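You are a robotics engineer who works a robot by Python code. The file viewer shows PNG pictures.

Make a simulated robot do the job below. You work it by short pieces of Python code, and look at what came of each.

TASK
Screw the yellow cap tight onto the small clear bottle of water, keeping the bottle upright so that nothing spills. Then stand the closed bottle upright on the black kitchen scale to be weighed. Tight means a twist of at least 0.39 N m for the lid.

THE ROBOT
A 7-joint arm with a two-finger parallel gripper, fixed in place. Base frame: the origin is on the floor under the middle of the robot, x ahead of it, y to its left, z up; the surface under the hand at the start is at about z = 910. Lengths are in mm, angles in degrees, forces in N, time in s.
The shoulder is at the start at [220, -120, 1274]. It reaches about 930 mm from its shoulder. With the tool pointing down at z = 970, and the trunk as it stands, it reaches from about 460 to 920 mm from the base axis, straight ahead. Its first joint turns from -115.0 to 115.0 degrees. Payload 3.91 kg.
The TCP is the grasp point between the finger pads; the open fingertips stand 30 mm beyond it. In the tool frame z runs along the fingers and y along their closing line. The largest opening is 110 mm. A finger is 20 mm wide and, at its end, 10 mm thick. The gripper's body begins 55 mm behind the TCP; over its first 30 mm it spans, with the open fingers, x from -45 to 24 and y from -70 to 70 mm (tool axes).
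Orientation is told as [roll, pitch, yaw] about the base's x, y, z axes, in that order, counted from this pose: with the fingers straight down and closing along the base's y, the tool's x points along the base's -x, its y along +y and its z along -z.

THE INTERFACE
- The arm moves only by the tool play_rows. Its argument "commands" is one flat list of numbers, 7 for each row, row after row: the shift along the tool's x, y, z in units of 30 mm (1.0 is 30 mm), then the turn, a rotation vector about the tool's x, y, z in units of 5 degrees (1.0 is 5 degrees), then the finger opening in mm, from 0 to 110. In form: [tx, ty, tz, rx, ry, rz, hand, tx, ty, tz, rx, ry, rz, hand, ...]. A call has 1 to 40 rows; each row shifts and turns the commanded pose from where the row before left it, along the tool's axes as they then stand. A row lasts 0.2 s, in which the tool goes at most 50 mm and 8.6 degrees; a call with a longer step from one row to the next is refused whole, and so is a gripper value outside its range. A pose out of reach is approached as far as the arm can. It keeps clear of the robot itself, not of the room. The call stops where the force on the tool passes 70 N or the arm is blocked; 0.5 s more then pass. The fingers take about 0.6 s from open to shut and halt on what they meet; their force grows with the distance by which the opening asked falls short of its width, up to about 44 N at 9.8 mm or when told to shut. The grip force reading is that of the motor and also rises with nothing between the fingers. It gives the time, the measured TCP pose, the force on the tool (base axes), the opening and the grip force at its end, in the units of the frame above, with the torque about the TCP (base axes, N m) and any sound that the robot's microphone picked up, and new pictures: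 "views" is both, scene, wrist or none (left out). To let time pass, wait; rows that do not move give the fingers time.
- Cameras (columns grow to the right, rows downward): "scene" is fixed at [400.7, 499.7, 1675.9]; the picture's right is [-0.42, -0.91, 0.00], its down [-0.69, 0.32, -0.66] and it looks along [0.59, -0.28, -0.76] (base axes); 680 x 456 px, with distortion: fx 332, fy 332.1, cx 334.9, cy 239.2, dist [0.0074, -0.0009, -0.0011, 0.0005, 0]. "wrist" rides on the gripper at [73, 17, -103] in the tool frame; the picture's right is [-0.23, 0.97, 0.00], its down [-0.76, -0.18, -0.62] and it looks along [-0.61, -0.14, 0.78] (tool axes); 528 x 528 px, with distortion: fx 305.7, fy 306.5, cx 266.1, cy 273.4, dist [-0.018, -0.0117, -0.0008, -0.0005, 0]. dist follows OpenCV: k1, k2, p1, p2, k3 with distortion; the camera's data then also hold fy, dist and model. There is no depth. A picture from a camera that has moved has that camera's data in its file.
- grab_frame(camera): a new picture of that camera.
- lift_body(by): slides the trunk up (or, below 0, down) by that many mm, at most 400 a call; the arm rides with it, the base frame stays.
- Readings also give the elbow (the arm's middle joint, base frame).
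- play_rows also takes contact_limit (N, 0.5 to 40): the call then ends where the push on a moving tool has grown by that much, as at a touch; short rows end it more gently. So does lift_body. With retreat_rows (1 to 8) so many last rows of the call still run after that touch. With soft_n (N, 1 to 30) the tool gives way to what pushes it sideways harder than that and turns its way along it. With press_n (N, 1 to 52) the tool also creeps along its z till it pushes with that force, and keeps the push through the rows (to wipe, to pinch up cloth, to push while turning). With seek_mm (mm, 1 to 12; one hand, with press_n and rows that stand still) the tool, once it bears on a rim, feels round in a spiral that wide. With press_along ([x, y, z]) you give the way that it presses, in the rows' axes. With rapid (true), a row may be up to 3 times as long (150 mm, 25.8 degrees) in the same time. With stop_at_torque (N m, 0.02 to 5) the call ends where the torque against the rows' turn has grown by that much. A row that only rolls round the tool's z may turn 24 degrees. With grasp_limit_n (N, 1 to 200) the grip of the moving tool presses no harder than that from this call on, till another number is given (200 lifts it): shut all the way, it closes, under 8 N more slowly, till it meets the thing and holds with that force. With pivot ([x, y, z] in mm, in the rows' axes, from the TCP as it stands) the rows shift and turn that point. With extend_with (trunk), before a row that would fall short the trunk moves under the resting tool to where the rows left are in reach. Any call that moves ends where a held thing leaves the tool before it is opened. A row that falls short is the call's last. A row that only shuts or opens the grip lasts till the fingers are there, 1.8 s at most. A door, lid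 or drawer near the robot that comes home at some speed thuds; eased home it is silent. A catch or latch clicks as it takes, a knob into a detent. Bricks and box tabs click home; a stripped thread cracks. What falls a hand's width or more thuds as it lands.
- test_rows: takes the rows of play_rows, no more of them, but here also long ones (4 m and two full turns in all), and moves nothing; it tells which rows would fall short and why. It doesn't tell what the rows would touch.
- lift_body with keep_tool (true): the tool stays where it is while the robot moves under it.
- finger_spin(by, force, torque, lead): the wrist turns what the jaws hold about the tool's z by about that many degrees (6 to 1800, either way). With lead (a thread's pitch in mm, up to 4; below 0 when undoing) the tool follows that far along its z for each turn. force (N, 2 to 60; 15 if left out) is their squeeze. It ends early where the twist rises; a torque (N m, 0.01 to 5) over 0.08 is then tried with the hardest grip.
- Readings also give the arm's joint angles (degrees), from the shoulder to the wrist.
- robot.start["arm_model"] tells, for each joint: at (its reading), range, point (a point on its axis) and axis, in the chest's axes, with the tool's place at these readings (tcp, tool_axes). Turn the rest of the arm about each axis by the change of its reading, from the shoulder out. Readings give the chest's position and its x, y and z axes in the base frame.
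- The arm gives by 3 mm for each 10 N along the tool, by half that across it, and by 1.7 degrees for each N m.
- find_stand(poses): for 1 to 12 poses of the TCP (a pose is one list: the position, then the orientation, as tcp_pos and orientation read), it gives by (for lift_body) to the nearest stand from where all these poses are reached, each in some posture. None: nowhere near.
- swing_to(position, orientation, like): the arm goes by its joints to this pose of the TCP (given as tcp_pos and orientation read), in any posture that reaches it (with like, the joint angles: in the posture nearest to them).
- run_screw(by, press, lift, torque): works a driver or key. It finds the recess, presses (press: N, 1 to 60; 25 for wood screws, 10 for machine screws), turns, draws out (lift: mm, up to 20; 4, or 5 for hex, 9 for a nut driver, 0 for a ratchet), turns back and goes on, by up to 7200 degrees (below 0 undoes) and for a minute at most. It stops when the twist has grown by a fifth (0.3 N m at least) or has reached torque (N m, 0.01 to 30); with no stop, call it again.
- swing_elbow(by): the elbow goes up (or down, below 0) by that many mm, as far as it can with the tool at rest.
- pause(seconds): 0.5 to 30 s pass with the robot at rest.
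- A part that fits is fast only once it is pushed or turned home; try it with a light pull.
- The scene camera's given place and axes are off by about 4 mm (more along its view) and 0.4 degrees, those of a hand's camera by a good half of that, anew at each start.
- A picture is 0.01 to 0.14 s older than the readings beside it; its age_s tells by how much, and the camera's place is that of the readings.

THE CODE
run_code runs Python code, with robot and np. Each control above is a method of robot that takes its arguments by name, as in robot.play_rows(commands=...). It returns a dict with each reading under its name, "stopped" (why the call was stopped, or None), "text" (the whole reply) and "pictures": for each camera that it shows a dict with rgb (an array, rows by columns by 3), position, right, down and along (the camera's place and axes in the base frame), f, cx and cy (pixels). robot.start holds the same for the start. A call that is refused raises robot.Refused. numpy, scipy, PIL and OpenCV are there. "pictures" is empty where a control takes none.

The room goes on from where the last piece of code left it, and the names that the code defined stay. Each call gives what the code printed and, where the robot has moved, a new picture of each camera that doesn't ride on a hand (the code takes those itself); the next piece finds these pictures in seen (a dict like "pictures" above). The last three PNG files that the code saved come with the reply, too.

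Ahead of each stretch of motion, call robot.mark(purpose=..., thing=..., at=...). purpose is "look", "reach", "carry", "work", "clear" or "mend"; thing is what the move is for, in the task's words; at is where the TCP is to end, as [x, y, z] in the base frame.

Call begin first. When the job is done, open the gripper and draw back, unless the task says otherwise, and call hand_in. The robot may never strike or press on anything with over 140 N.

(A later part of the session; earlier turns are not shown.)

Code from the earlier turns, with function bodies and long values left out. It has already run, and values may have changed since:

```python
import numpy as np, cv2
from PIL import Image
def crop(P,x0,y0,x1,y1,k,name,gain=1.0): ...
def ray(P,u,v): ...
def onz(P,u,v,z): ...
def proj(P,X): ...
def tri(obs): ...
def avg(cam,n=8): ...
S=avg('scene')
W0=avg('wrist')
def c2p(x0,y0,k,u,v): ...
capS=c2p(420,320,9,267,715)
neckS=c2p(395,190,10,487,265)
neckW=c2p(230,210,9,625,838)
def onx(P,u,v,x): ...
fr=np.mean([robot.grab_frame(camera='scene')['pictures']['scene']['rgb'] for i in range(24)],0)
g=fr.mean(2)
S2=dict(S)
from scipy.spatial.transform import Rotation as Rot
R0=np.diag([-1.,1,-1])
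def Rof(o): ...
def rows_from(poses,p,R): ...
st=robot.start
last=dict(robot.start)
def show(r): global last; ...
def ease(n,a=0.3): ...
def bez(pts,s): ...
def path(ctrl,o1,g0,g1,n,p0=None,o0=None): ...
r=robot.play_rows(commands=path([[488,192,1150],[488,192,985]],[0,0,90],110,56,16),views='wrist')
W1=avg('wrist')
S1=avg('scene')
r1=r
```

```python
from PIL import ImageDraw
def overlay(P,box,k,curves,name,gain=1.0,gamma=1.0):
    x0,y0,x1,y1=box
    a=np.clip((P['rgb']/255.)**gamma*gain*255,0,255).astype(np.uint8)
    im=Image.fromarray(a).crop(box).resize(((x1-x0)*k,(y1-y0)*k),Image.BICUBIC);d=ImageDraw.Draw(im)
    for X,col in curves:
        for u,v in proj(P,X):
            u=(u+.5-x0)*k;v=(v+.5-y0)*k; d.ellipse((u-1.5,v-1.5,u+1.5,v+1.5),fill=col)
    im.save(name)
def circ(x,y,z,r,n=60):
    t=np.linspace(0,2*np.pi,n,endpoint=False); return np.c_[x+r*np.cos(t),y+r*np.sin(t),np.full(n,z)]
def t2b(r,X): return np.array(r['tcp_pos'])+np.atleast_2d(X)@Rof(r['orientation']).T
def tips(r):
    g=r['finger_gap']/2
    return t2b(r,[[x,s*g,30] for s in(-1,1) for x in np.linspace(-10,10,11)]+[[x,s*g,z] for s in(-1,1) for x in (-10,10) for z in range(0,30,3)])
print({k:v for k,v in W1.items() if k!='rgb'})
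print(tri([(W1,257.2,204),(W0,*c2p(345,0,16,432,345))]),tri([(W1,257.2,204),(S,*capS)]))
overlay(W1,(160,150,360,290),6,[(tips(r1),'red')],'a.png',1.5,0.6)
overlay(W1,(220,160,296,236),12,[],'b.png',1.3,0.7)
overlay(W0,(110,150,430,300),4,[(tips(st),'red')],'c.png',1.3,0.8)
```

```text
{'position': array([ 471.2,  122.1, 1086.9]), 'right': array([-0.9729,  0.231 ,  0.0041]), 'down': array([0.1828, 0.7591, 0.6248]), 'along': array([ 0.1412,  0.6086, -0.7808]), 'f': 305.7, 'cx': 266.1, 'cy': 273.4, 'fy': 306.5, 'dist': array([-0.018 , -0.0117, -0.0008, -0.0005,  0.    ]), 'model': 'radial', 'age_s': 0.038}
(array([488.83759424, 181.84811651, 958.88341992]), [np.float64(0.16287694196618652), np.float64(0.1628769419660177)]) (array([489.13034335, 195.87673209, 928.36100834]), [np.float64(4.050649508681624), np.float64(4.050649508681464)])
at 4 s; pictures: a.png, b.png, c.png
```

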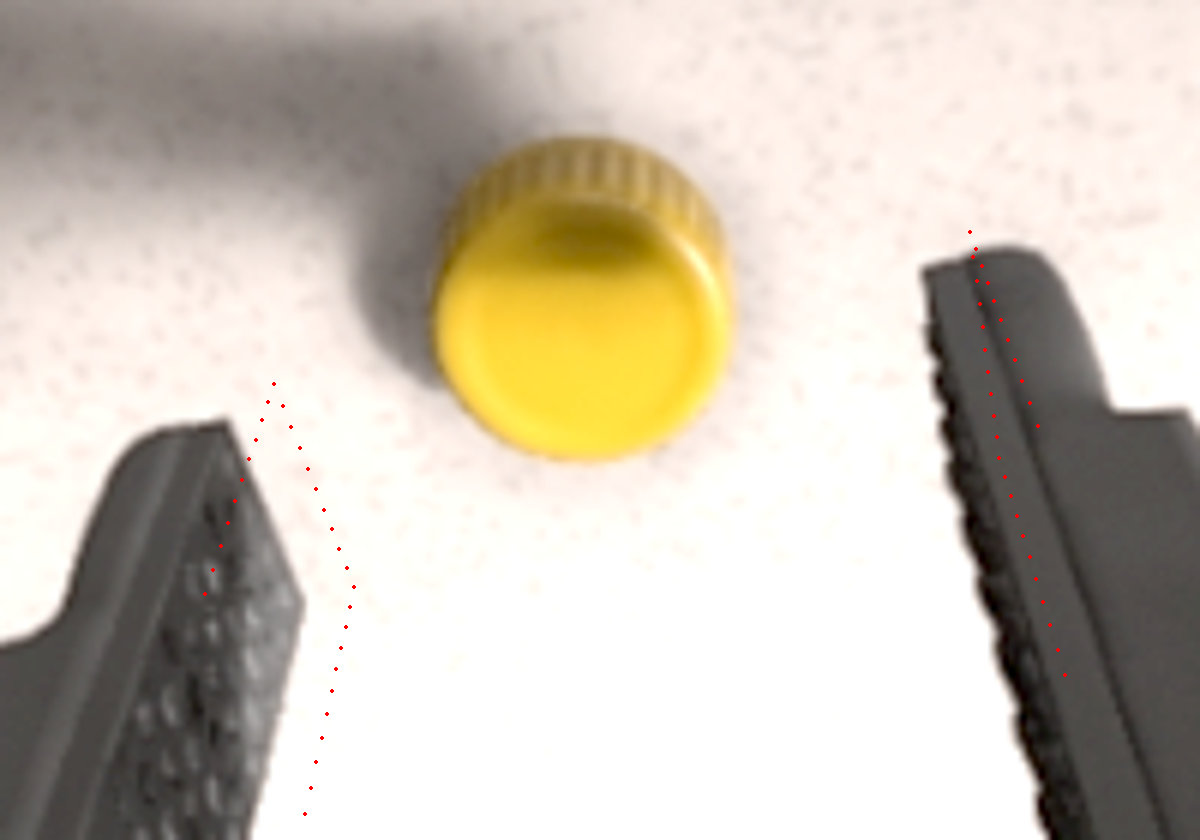

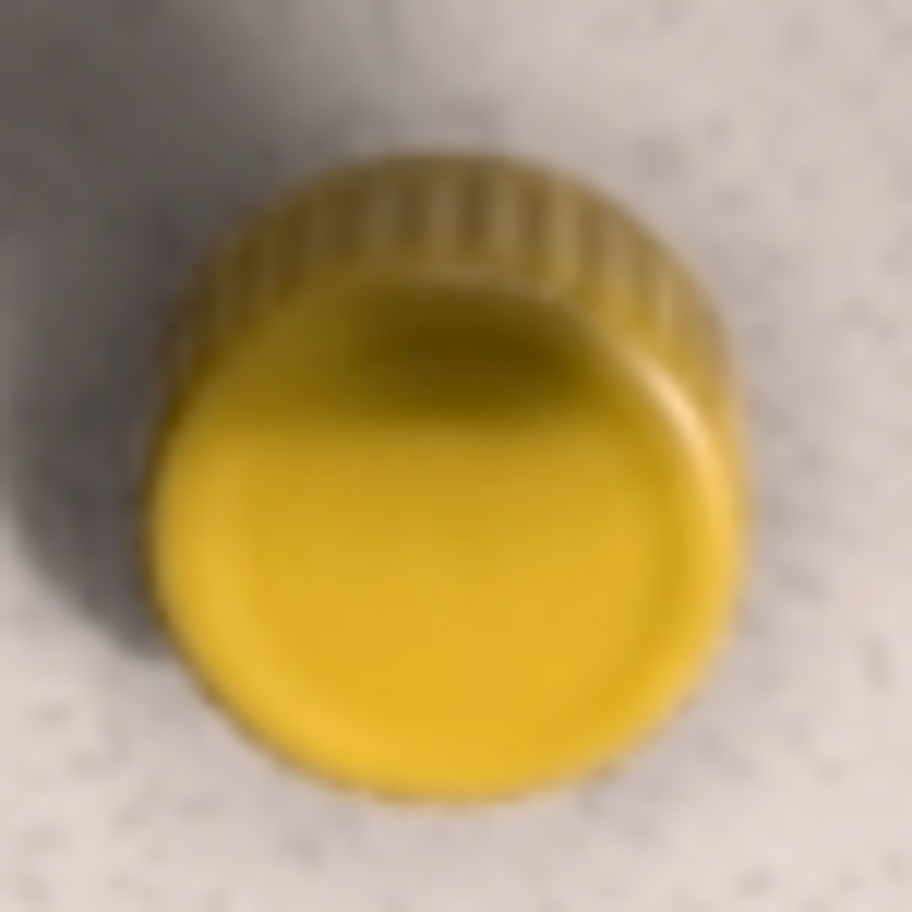

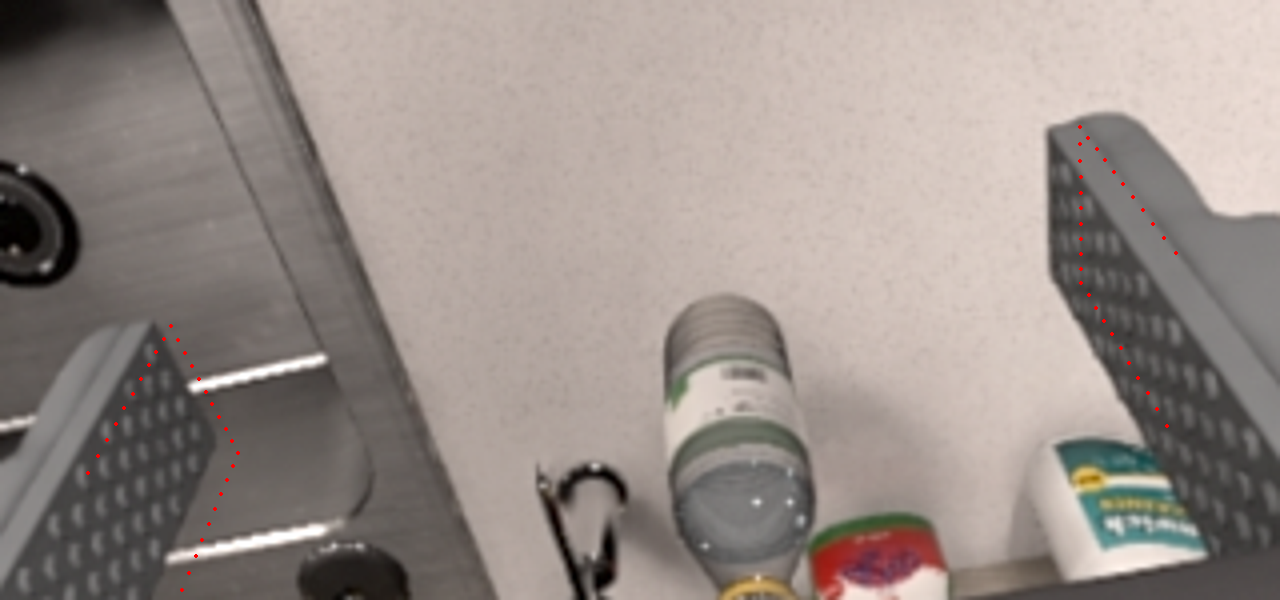

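```python
from scipy.optimize import least_squares
for P,rr in ((W0,st),(W1,r1)):
    R=Rof(rr['orientation']); print(R.T@(P['position']-np.array(rr['tcp_pos'])),(np.array([P['right'],P['down'],P['along']])@R).round(4))
print(r1['pictures']['wrist']['position'])
for i in range(3): print(robot.grab_frame(camera='wrist')['pictures']['wrist']['position'])
A0=np.mean([np.array([P['right'],P['down'],P['along']])@Rof(rr['orientation']) for P,rr in ((W0,st),(W1,r1))],0)
U,_,Vt=np.linalg.svd(A0);A0=U@Vt
def camT(p):
    P=dict(W0);A=A0@Rot.from_rotvec(p[3:6],degrees=True).as_matrix().T
    P['position']=np.array([73,17,-103.])+p[:3];P['right'],P['down'],P['along']=A;return P
fobs=[(1,-1,55.9,c2p(160,150,6,229,418)),(-1,-1,55.9,c2p(160,150,6,306,603)),(1,1,55.9,c2p(160,150,6,920,269)),
      (1,-1,110.1,c2p(110,150,4,154,320)),(-1,-1,110.1,c2p(110,150,4,217,440)),(1,1,110.1,c2p(110,150,4,1047,130)),(-1,1,110.1,c2p(110,150,4,1050,274))]
def res(p):
    P=camT(p);o=[]
    for sx,sy,g,uv in fobs: o+=list((proj(P,[sx*p[6],sy*(g/2+p[8]),p[7]])[0]-uv)/0.4)
    return np.r_[o,p[:3]/2.3,p[3:6]/0.23,(p[6]-10)/1,(p[7]-30)/0.5,p[8]/0.5]
sol=least_squares(res,np.r_[np.zeros(6),10,30,0]);print(sol.x.round(2),sol.fun.round(1))
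pc=sol.x
def cam(P,pos,ori):
    C=camT(pc);R=Rof(ori);Q=dict(P);Q['position']=np.array(pos)+R@C['position']
    for k in('right','down','along'):Q[k]=R@C[k]
    return Q
C1=cam(W1,r1['tcp_pos'],r1['orientation']);C0=cam(W0,st['tcp_pos'],st['orientation'])
print(tri([(C1,257.2,204),(C0,*c2p(345,0,16,432,345))]),tri([(C1,257.2,204),(S,*capS)]))
for z in (920,923,926): print(onz(C1,257.2,204,z))
```

```text
[  72.76917134   17.5495062  -101.7307846 ] [[-0.2299  0.9732 -0.0023]
 [-0.7616 -0.1814 -0.6222]
 [-0.6061 -0.1413  0.7828]]
[  70.77676331   16.31123857 -102.76737455] [[-2.276e-01  9.737e-01 -3.000e-04]
 [-7.608e-01 -1.780e-01 -6.241e-01]
 [-6.077e-01 -1.418e-01  7.814e-01]]
[ 471.2  122.1 1086.9]
[ 471.2  122.1 1086.9]
[ 471.2  122.1 1086.9]
[ 471.2  122.1 1086.9]
[ 3.40e-01  3.72e+00 -2.11e+00 -0.00e+00 -1.00e-02 -1.80e-01  9.50e+00
  3.01e+01  6.30e-01] [ 0.5 -0.5  0.5  0.1 -0.5  0.  -0.6  0.9 -0.1 -0.3  0.2 -0.3  0.1  0.1
  0.1  1.6 -0.9 -0.  -0.  -0.8 -0.5  0.2  1.3]
(array([488.81756142, 193.32662906, 930.30495788]), [np.float64(0.3729241794042928), np.float64(0.372924179404193)]) (array([487.14691183, 195.26725832, 926.41450023]), [np.float64(1.860179898820834), np.float64(1.8601798988209128)])
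[489.89926901 198.30837415 920.        ]
[489.48968982 196.91236895 923.        ]
[489.08011062 195.51636375 926.        ]
at 4 s; pictures: none, as the robot has not moved
```

```python
from scipy.spatial import ConvexHull
from scipy import ndimage as ndi
def pose_from_cam(P):
    A=np.array([P['right'],P['down'],P['along']]);R=A.T@A0;U,_,Vt=np.linalg.svd(R);R=U@Vt
    return P['position']-R@np.array([73,17,-103.]),Rot.from_matrix(R@R0).as_euler('xyz',degrees=True)
am=robot.start['arm_model']
def fk(r,q=None):
    q=np.array(r['joint angles'] if q is None else q)-am['at'];R=np.eye(3);t=np.zeros(3)
    for a,p,x in zip(am['axis'],am['point'],q):
        Ri=Rot.from_rotvec(np.array(a)/np.linalg.norm(a)*x,degrees=True).as_matrix();ti=p-Ri@p
        t=R@ti+t;R=R@Ri
    Cx=np.array(r['chest axes']).T
    return np.array(r['chest position'])+Cx@(R@am['tcp']+t),Rot.from_matrix(Cx@R@np.array(am['tool_axes']).T@R0).as_euler('xyz',degrees=True)
for P,rr in((W0,st),(W1,r1)): print(pose_from_cam(P),fk(rr),rr['tcp_pos'],rr['orientation'])
def yellow_contour(P,box,th=0.33,k=6):
    x0,y0,x1,y1=box;a=cv2.resize(P['rgb'][y0:y1,x0:x1].astype(np.float32),None,fx=k,fy=k,interpolation=cv2.INTER_CUBIC)
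    m=((a[...,0]-a[...,2])/(a[...,0]+1)>th).astype(np.uint8)
    cs,_=cv2.findContours(m,cv2.RETR_EXTERNAL,cv2.CHAIN_APPROX_NONE);c=max(cs,key=cv2.contourArea)[:,0]
    return (c+.5)/k-.5+[x0,y0]
def hull_d(uv,pts):
    h=ConvexHull(uv);return (pts@h.equations[:,:2].T+h.equations[:,2]).max(1)
def capm(x,y,z,r,h,n=90): return np.r_[circ(x,y,z,r,n),circ(x,y,z+h-1.2,r,n),circ(x,y,z+h,r-1.2,n)]
ct=yellow_contour(W1,(220,160,296,236),0.38)[::6]
for zt in (907,910,913):
    s=least_squares(lambda p:hull_d(proj(C1,capm(p[0],p[1],zt,p[2],p[3])),ct),[489,195,15,15]);print(zt,s.x.round(2),s.fun.std())
    if zt==910: pcap=s.x
overlay(C1,(220,160,296,236),12,[(capm(pcap[0],pcap[1],910,pcap[2],pcap[3]),'red')],'b.png',1.3,0.7)
overlay(S1,(420,310,540,430),8,[(capm(pcap[0],pcap[1],910,pcap[2],pcap[3],30),'red'),(tips(r1),'cyan'),(t2b(r1,[[0,0,-205]]),'magenta')],'a.png',1.5,0.6)
```

```text
(array([ 544.2147098 ,   31.39047247, 1350.34117666]), array([-0.02781975,  0.05269118,  0.03181226])) (array([ 543.0565872 ,   31.50484605, 1353.03974914]), array([ 0.00684886,  0.01148305, -0.07982102])) [544.1, 30.8, 1351.7] [-0.1, 0.0, 0.1]
(array([488.13929791, 195.33598509, 984.05764163]), array([ 0.12763833, -0.15296412, 89.86798004])) (array([486.58845582, 194.12689626, 986.35103177]), array([ 1.20830901e-01, -6.35659506e-02,  8.98352708e+01])) [487.4, 193.0, 984.2] [0.2, -0.1, 89.8]
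907 [490.74 199.35  15.82  11.95] 0.21971169032219062
910 [490.34 198.04  15.56  11.77] 0.21971169033548307
913 [489.95 196.72  15.3   11.59] 0.21971169033505936
at 4 s; pictures: b.png, a.png
```

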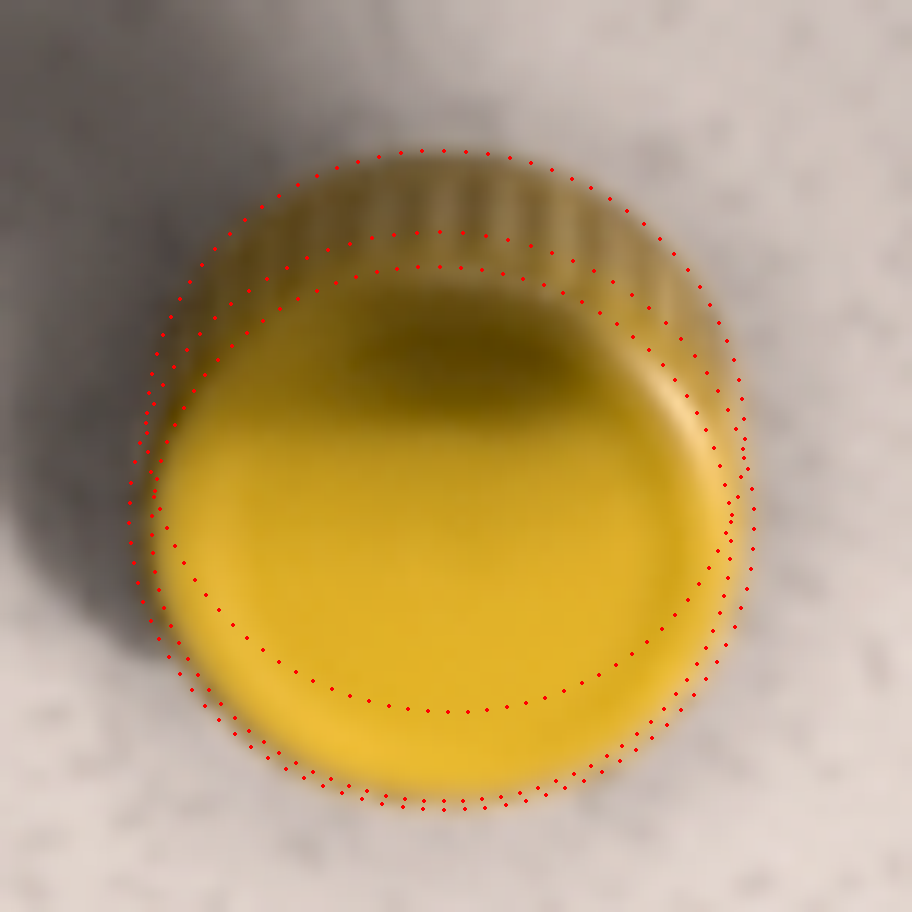

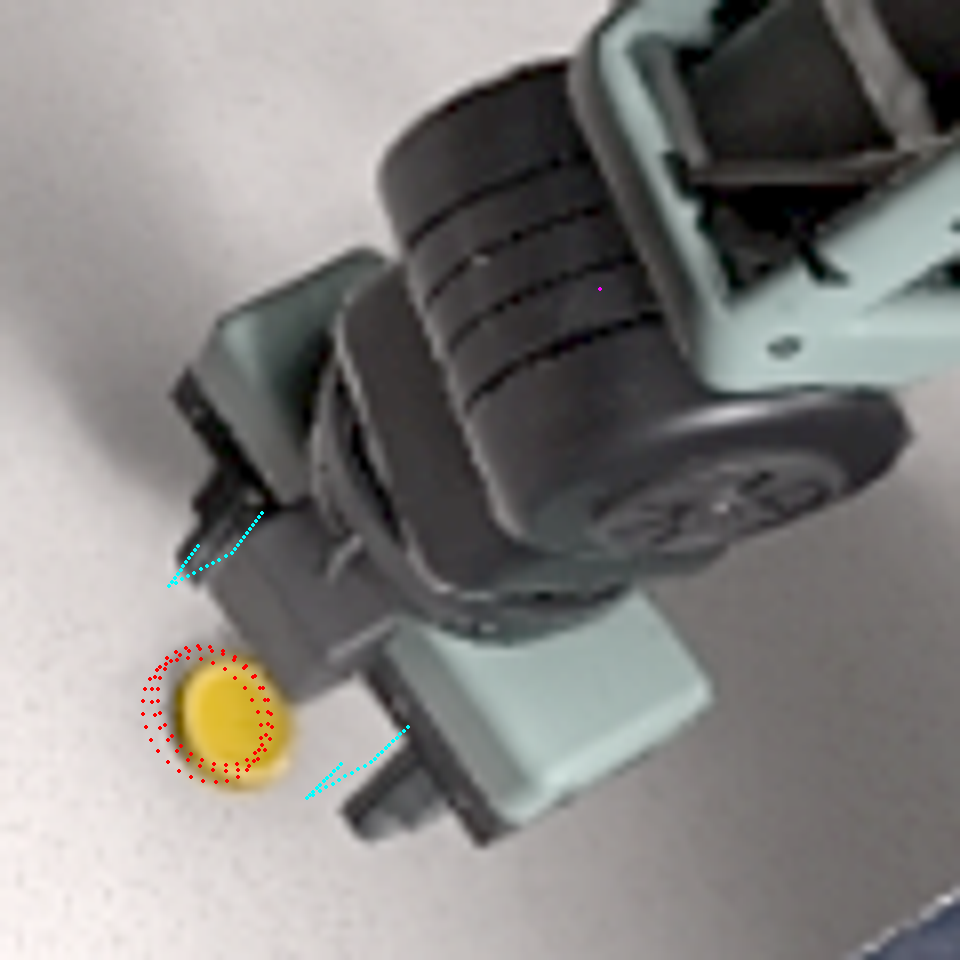

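```python
robot.mark(purpose='reach',thing='yellow cap',at=[490,198,943])
r=robot.play_rows(commands=path([[490.2,197.8,965],[490.2,197.8,950]],[0,0,90],56,46,4,o0=[0.1,-0.1,89.85]));show(r)
W2=avg('wrist');S2=avg('scene');r2=r
print(pose_from_cam(W2),fk(r))
overlay(W2,(130,150,370,330),5,[],'a.png',1.4,0.7)
overlay(S2,(420,310,540,430),8,[(tips(r2),'cyan')],'b.png',1.5,0.6)
```

```text
max step 11.085678399702646 0.06574271176758775
time: 6.3
tcp_pos: [490.1, 199.0, 951.5]
orientation: [-0.1, 0.1, 89.9]
contact_force: [0.1, -0.1, -0.4]
ft_torque: [-0.01, -0.01, -0.01]
finger_gap: 44.8
finger_force: 0.0
joint angles: [-45.8, 51.3, 5.1, 118.8, -22.7, 10.8, -18.6]
elbow: [443.3, 113.2, 1484.3]
joints allow a turn about the tool's z of: [280.0, -200.0]
trunk travel left (down, up): [-849.0, 141.0]
chest position: [220.7, -0.3, 1273.9]
chest axes: [[1.0, 0.0, -0.0009], [0.0, 1.0, -0.0001], [0.0009, 0.0001, 1.0]]
(array([489.6704317 , 201.00397571, 951.35253266]), array([-0.16381672,  0.15451674, 89.94010628])) (array([488.08116787, 200.04313186, 952.31695622]), array([-0.13394749,  0.11742116, 89.93206754]))
at 6 s; pictures: scene, a.png, b.png
```

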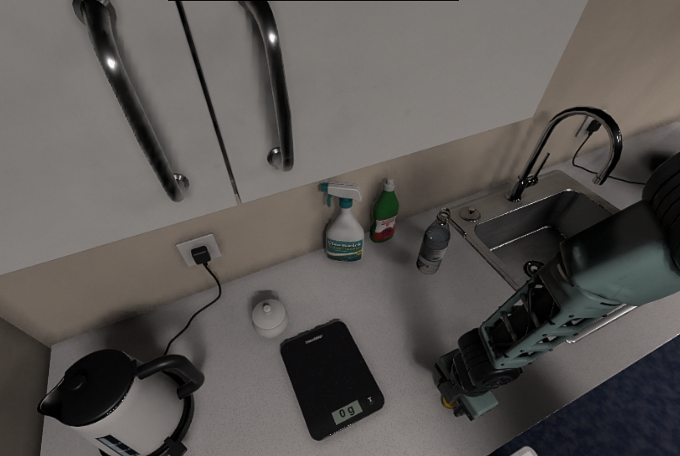

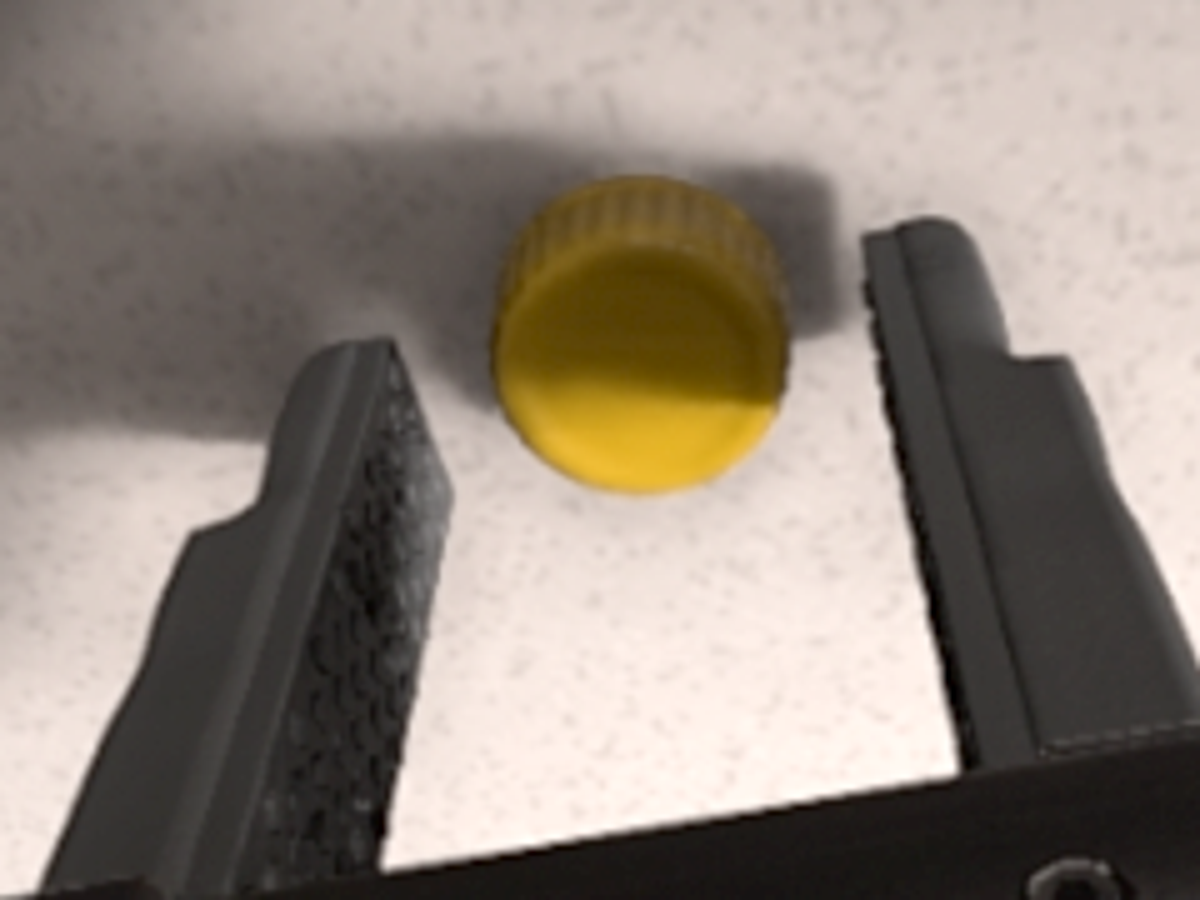

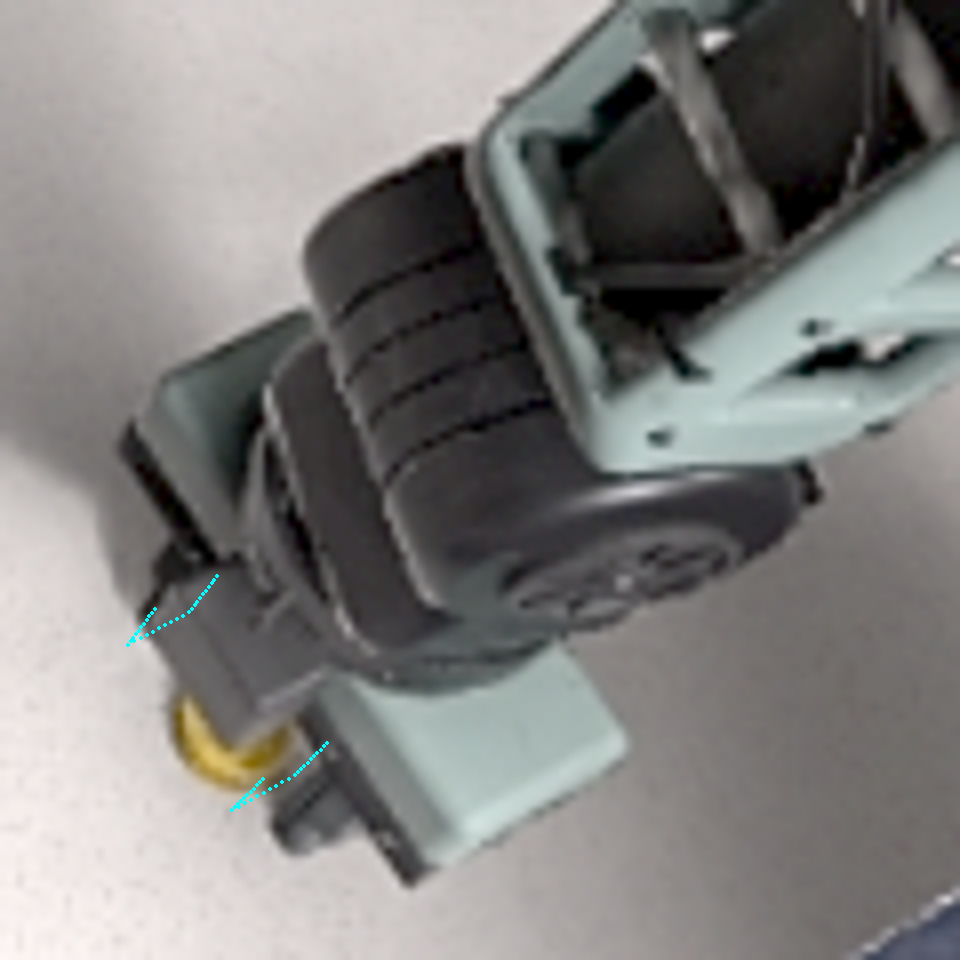

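```python
C2=cam(W2,r2['tcp_pos'],r2['orientation'])
def yedge(P,c,r0,r1_,n=72,angs=None):
    a=P['rgb'].astype(float);Y=(a[...,0]+a[...,1])/2-1.1*a[...,2];out=[]
    for t in (np.linspace(0,2*np.pi,n,endpoint=False) if angs is None else np.radians(angs)):
        rr=np.arange(r0,r1_,0.1);u=c[0]+rr*np.cos(t);v=c[1]+rr*np.sin(t)
        y=ndi.map_coordinates(Y,[v,u],order=3);i=np.where(y>8)[0]
        if len(i)==0: continue
        i=i[-1];g=-np.gradient(ndi.gaussian_filter1d(y,4));lo=max(i-25,0);j=lo+np.argmax(g[lo:i+10]);out.append((u[j],v[j]))
    return np.array(out)
e1=yedge(W1,(257,200),15,34);e2=yedge(W2,(258,217),18,38);e0=yedge(W0,(370.5,21),6,18);eS=yedge(S,(449,400),3,13)
for zt in (904,907,910,913,916):
    o=[]
    for C,e in((C1,e1),(C2,e2)):
        s=least_squares(lambda p:hull_d(proj(C,capm(p[0],p[1],zt,p[2],p[3])),e),[489,195,15,12],loss='soft_l1',f_scale=0.3);o.append(s.x.round(2))
    for C,e in((C0,e0),(S,eS)):
        s=least_squares(lambda p:hull_d(proj(C,capm(p[0],p[1],zt,p[2],12)),e),[489,195,15],loss='soft_l1',f_scale=0.3);o.append(s.x.round(2))
    print(zt,o)
def ortho(P,z,x0,x1,y0,y1,s=1.):
    xs=np.arange(x0,x1,s);ys=np.arange(y0,y1,s);X,Y=np.meshgrid(xs,ys,indexing='ij')
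    uv=proj(P,np.c_[X.ravel(),Y.ravel(),np.full(X.size,z)]).reshape(*X.shape,2).astype(np.float32)
    return cv2.remap(P['rgb'],uv[...,0],uv[...,1],cv2.INTER_CUBIC)
Image.fromarray(np.hstack([ortho(P,910,350,640,70,260,0.5) for P in (C0,C1,C2)])).save('a.png')
```

```text
904 [array([490.5 , 199.73,  15.13,  14.78]), array([491.08, 200.7 ,  15.33,  14.41]), array([489.78, 197.68,  14.41]), array([485.67, 190.76,  14.37])]
907 [array([490.12, 198.43,  14.88,  14.56]), array([490.64, 199.23,  15.03,  14.15]), array([489.67, 196.88,  14.33]), array([485.34, 191.97,  14.31])]
910 [array([489.74, 197.13,  14.64,  14.34]), array([490.21, 197.76,  14.73,  13.89]), array([489.57, 196.08,  14.24]), array([485.  , 193.18,  14.25])]
913 [array([489.35, 195.83,  14.39,  14.12]), array([489.78, 196.29,  14.43,  13.63]), array([489.46, 195.28,  14.16]), array([484.67, 194.39,  14.19])]
916 [array([488.97, 194.54,  14.15,  13.9 ]), array([489.35, 194.82,  14.13,  13.37]), array([489.35, 194.48,  14.07]), array([484.34, 195.6 ,  14.12])]
at 6 s; pictures: a.png
```

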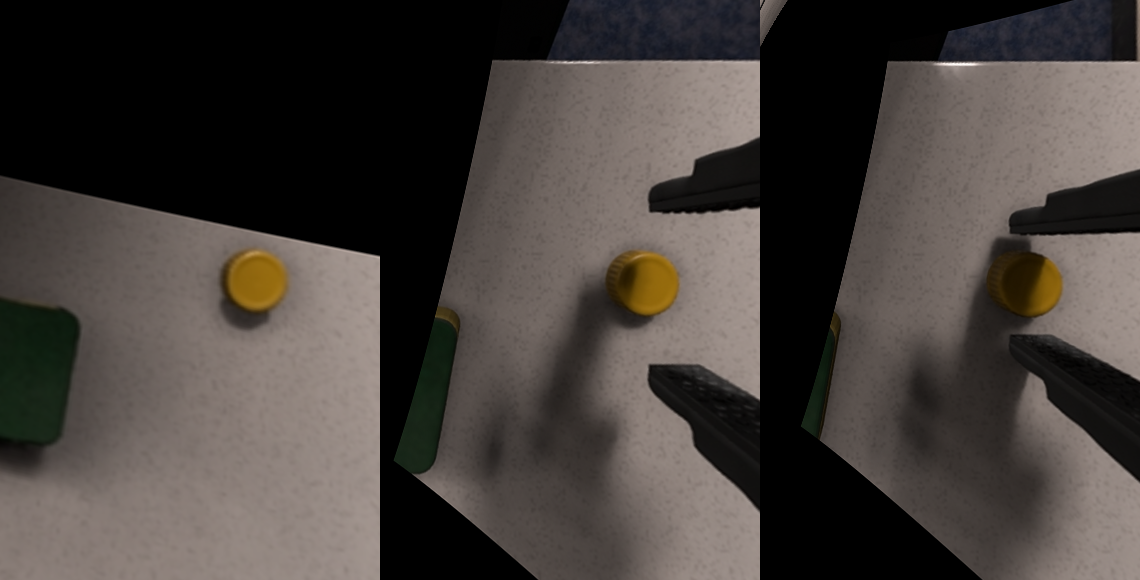

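```python
r=robot.play_rows(commands=path([[490.1,197.2,942.8]],[0,0,89.9],45,45,2),contact_limit=4);show(r)
W3=avg('wrist');r3=r;C3=cam(W3,r['tcp_pos'],r['orientation'])
e3=yedge(W3,(258,226),18,40)
CT=camT(pc)
s=least_squares(lambda p:hull_d(proj(C3,capm(p[0],p[1],p[2],14.7,p[3])),e3),[489,195,910,14],loss='soft_l1',f_scale=0.3);print(s.x)
off=s.x[:2]-np.array(r['tcp_pos'][:2]);print(off)
if r['stopped'] is None and np.abs(off).max()<1.5:
    r=robot.play_rows(commands=[0,0,0,0,0,0,0]);show(r)
    W4=avg('wrist');r4=r
    overlay(W4,(160,160,360,310),6,[],'b.png',1.4,0.6)
overlay(W3,(160,160,360,310),6,[],'a.png',1.4,0.6)
```

```text
max step 4.444968206686911 0.07075589006505661
time: 7.3
tcp_pos: [490.1, 197.1, 942.6]
orientation: [-0.1, 0.1, 89.9]
contact_force: [0.2, 0.9, -0.3]
ft_torque: [0.0, -0.01, 0.02]
finger_gap: 44.8
finger_force: 0.1
joint angles: [-46.0, 52.6, 4.4, 118.7, -22.9, 9.6, -18.6]
elbow: [442.2, 113.8, 1476.5]
joints allow a turn about the tool's z of: [280.0, -200.0]
trunk travel left (down, up): [-849.0, 141.0]
chest position: [220.7, -0.3, 1273.9]
chest axes: [[1.0, 0.0, -0.0009], [0.0, 1.0, -0.0001], [0.0009, 0.0001, 1.0]]
[489.70958804 198.65169292 909.78502722  13.97392666]
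[-0.39041196  1.55169292]
at 7 s; pictures: scene, a.png
```

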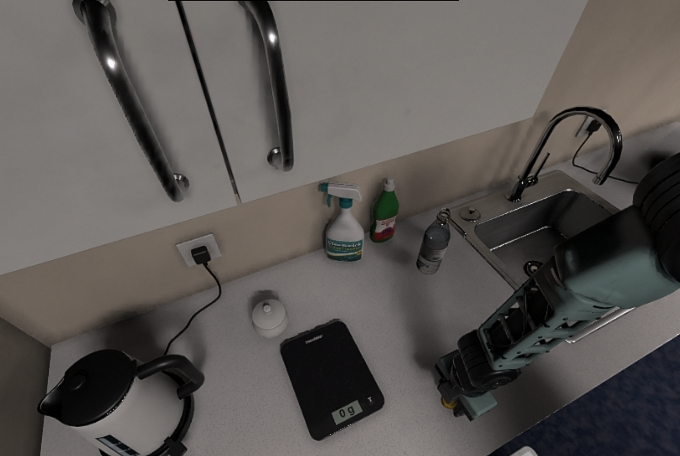

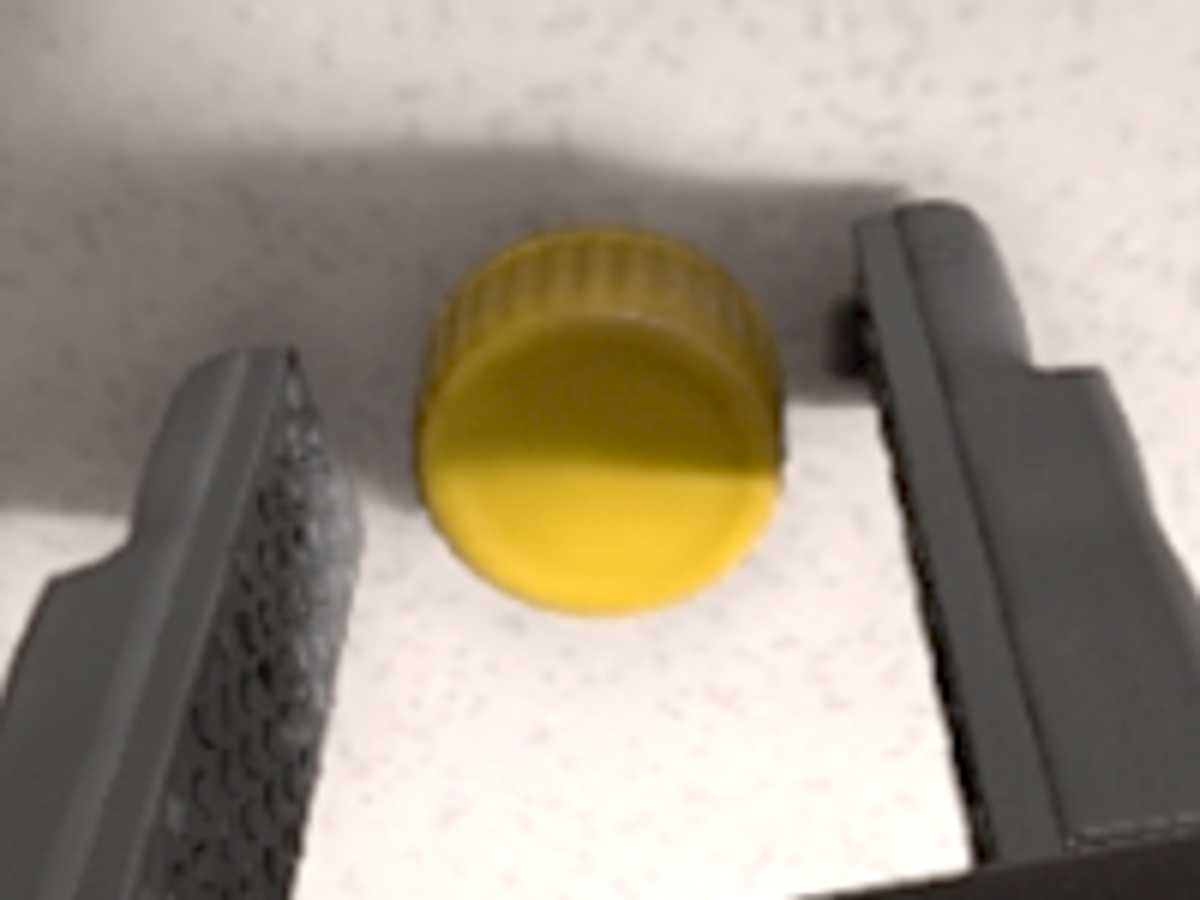

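```python
r=robot.play_rows(commands=[-1.3/30,0,0,0,0,0,38, 0,0,0,0,0,0,0]);show(r)
W4=avg('wrist');r4=r
CT=camT(pc)
def toolcam(W): 
    Q=dict(CT);Q['rgb']=W['rgb'];return Q
def capT(x,y,zb,r=14.7,h=14,n=90):
    X=capm(x,y,-zb,r,h,n);X[:,2]*=-1;return X
e4=yedge(W4,(258,228),18,40,angs=np.r_[np.arange(20,140,5),np.arange(205,310,5)])
s=least_squares(lambda p:hull_d(proj(CT,capT(*p)),e4),[0,0,33],loss='soft_l1',f_scale=0.3);print(s.x,s.fun.std())
s=least_squares(lambda p:hull_d(proj(CT,capT(*p,32.7)),e4),[0,0],loss='soft_l1',f_scale=0.3);print(s.x,s.fun.std())
overlay(toolcam(W4),(190,170,330,290),7,[(capT(*s.x,32.7),'red')],'b.png',1.4,0.6)
```

```text
time: 8.5
tcp_pos: [489.2, 198.3, 942.8]
orientation: [0.0, 0.1, 89.9]
contact_force: [-0.2, 0.6, 0.7]
ft_torque: [0.0, 0.0, -0.03]
finger_gap: 30.5
finger_force: 43.9
joint angles: [-45.9, 52.7, 4.7, 118.4, -22.8, 9.9, -18.6]
elbow: [439.3, 119.8, 1477.3]
joints allow a turn about the tool's z of: [280.0, -200.0]
trunk travel left (down, up): [-849.0, 141.0]
chest position: [220.7, -0.3, 1274.0]
chest axes: [[1.0, 0.0, -0.0008], [0.0, 1.0, -0.0001], [0.0008, 0.0001, 1.0]]
[ 0.12545484  0.26044867 32.66090807] 0.31935755637383745
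[0.10318793 0.25555795] 0.3194453193772019
at 9 s; pictures: scene, b.png
```

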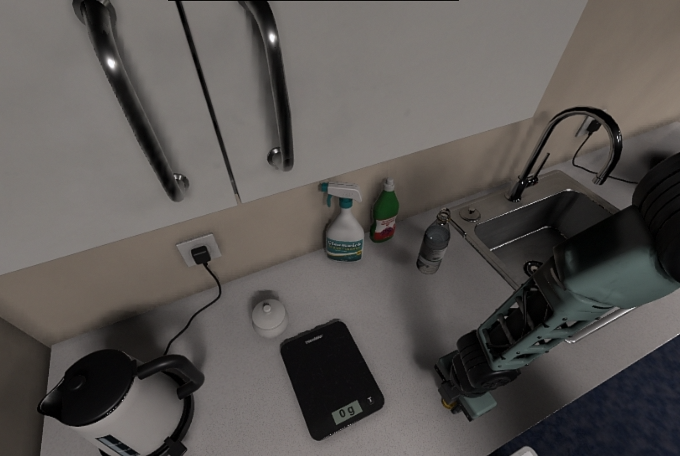

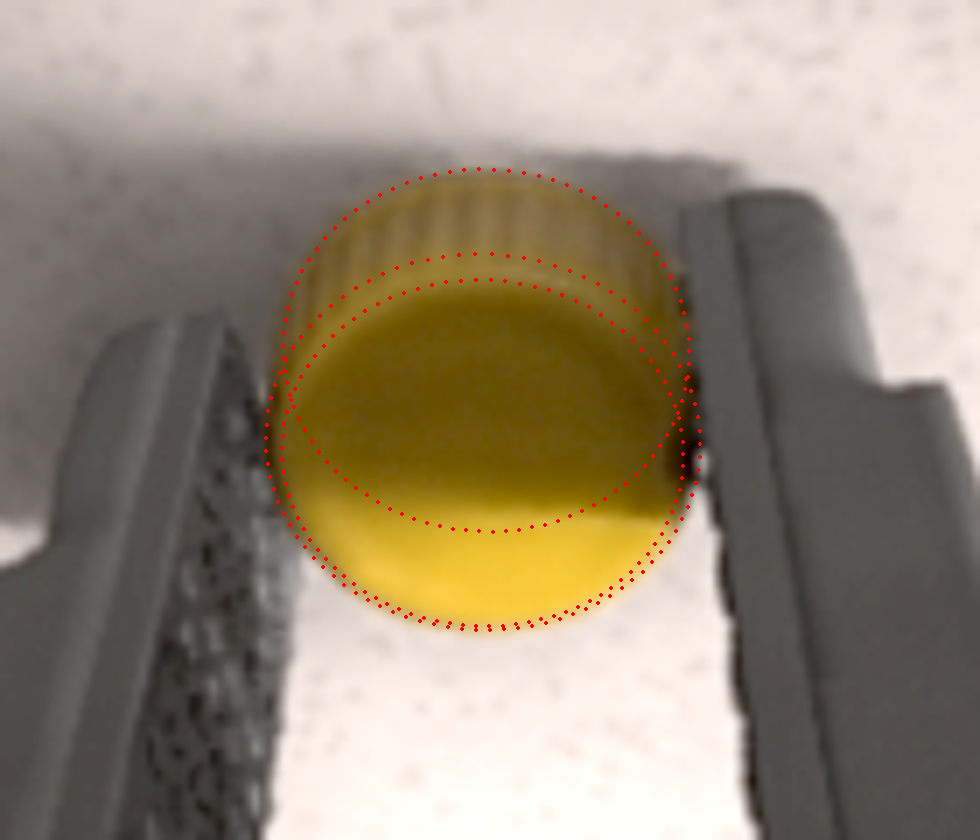

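```python
fr2=np.mean([robot.grab_frame(camera='scene')['pictures']['scene']['rgb'] for i in range(24)],0)
rat=ndi.gaussian_filter(fr.mean(2),1)/(ndi.gaussian_filter(fr2.mean(2),1)+1e-3);m=np.median(rat)
Image.fromarray(np.clip((rat/m-0.88)/0.2*255,0,255).astype(np.uint8)).resize((1360,912),Image.BICUBIC).save('a.png')
print('ring',tri([(S,*neckS),(C0,*neckW)]))
print('T',tri([(S,370.2,399.5),(C0,483.5,53)]))
print('logo',tri([(S,313.5,339),(C0,497.5,163)]))
```

```text
ring (array([ 803.78949467,   27.45078219, 1112.68000134]), [np.float64(1.8265515416532345), np.float64(1.8265515416533609)])
T (array([554.95130542, 348.33807334, 933.82404965]), [np.float64(2.432771852100862), np.float64(2.432771852100466)])
logo (array([729.13358865, 404.12713655, 929.75079645]), [np.float64(2.600599552314074), np.float64(2.60059955231409)])
at 9 s; pictures: a.png
```

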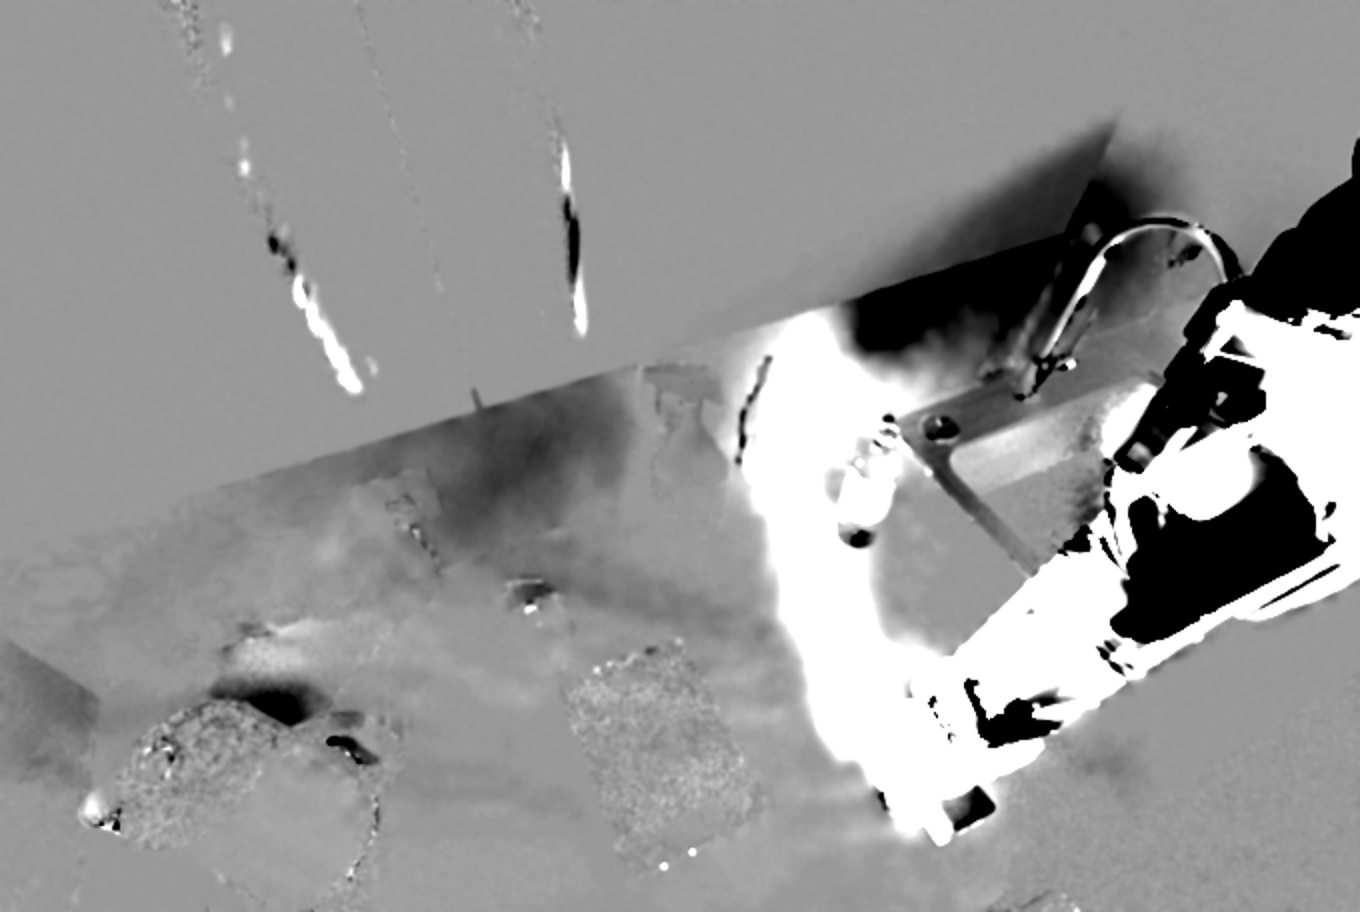

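```python
robot.mark(purpose='carry',thing='yellow cap',at=[806,26,1160])
c=path([[489,198,1090],[610,45,1175],[748,27,1175]],[0,0,160],0,0,14)
print(robot.test_rows(commands=c)['text'])
r=robot.play_rows(commands=c);show(r)
W5=avg('wrist');S5=avg('scene');r5=r;C5=cam(W5,r['tcp_pos'],r['orientation'])
overlay(C5,(0,0,528,528),2,[],'w.png',1.2,0.7)
```

```text
max step 39.33390845456458 6.403234665843074
every row is in reach
time: 12.5
tcp_pos: [748.1, 27.8, 1173.4]
orientation: [-0.1, 0.1, 160.3]
contact_force: [-0.5, 0.2, 0.2]
ft_torque: [0.02, 0.0, 0.0]
finger_gap: 30.5
finger_force: 44.3
joint angles: [10.8, 42.8, 40.4, 91.7, -31.6, 57.2, -120.8]
elbow: [499.0, -146.9, 1537.8]
joints allow a turn about the tool's z of: [360.0, -70.0]
trunk travel left (down, up): [-849.0, 141.0]
chest position: [221.7, -1.3, 1273.3]
chest axes: [[1.0, 0.0, -0.0011], [0.0, 1.0, 0.0004], [0.0011, -0.0004, 1.0]]
at 12 s; pictures: scene, w.png
```

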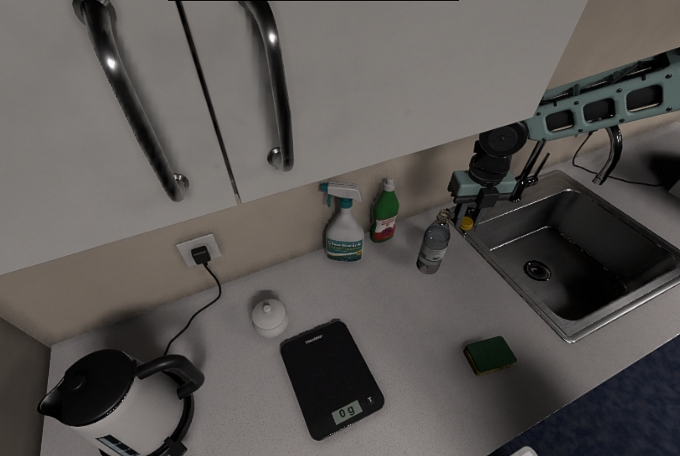

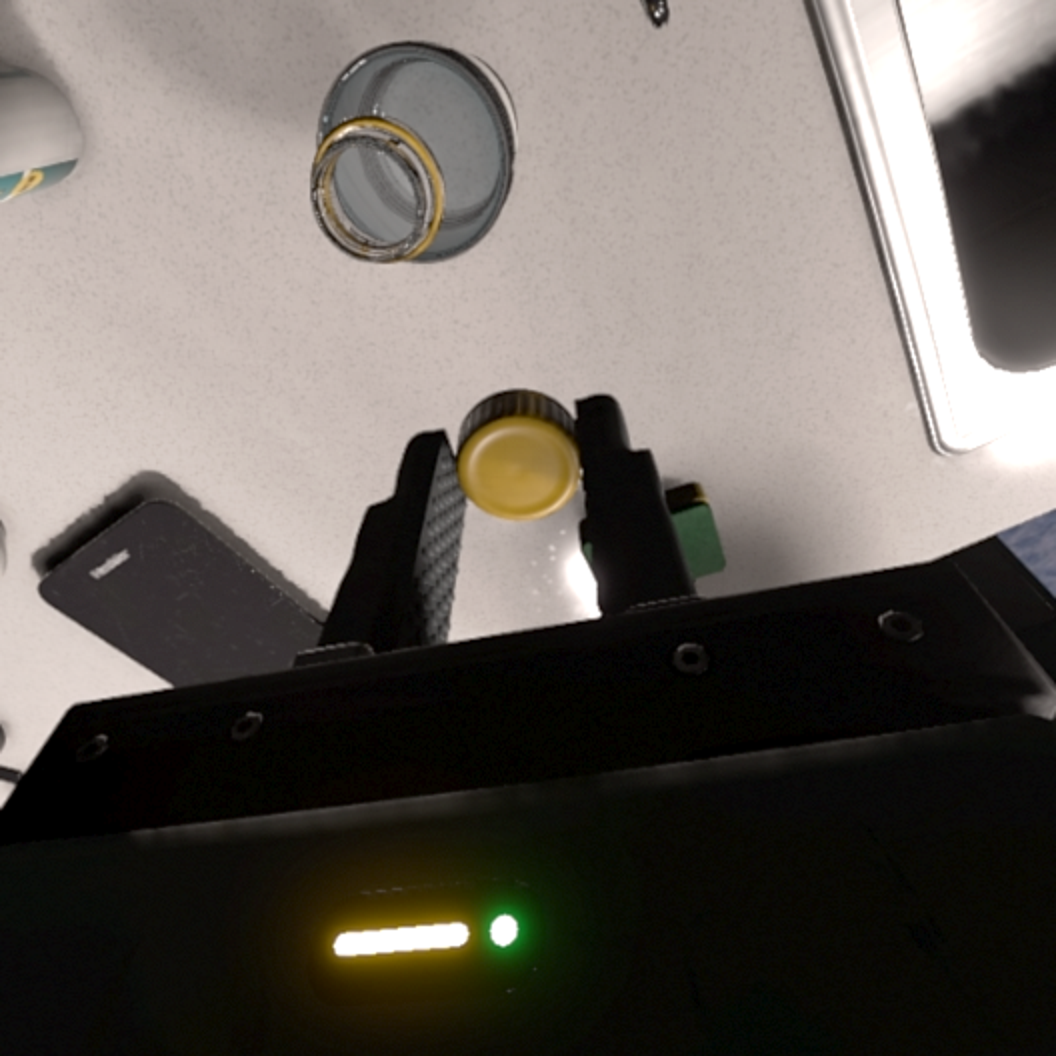

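```python
overlay(C5,(145,48,235,138),11,[],'a.png',1.1,0.9)
overlay(S5,(420,190,490,245),16,[(t2b(r5,capT(0,0,32.7,15.2,14,24)),'red')],'b.png',1.4,0.8)
print(pose_from_cam(W5),fk(r5))
print('logo',tri([(C5,55,282),(C0,497.5,163)]))
print('spout',tri([(C5,329,9),(C0,*c2p(230,210,9,145,550))]))
```

```text
(array([ 748.74572998,   27.57545029, 1172.35988743]), array([-9.9787870e-02, -2.3636325e-02,  1.6040973e+02])) (array([ 747.77962364,   28.08032576, 1173.66569657]), array([-1.19985279e-01,  1.29736660e-01,  1.60316837e+02]))
logo (array([733.99912746, 407.2421163 , 929.72167609]), [np.float64(2.4782552025529654), np.float64(2.4782552025532443)])
spout (array([ 798.48865273,  -60.4176809 , 1016.12157398]), [np.float64(1.8865176523654725), np.float64(1.886517652365359)])
at 12 s; pictures: a.png, b.png
```

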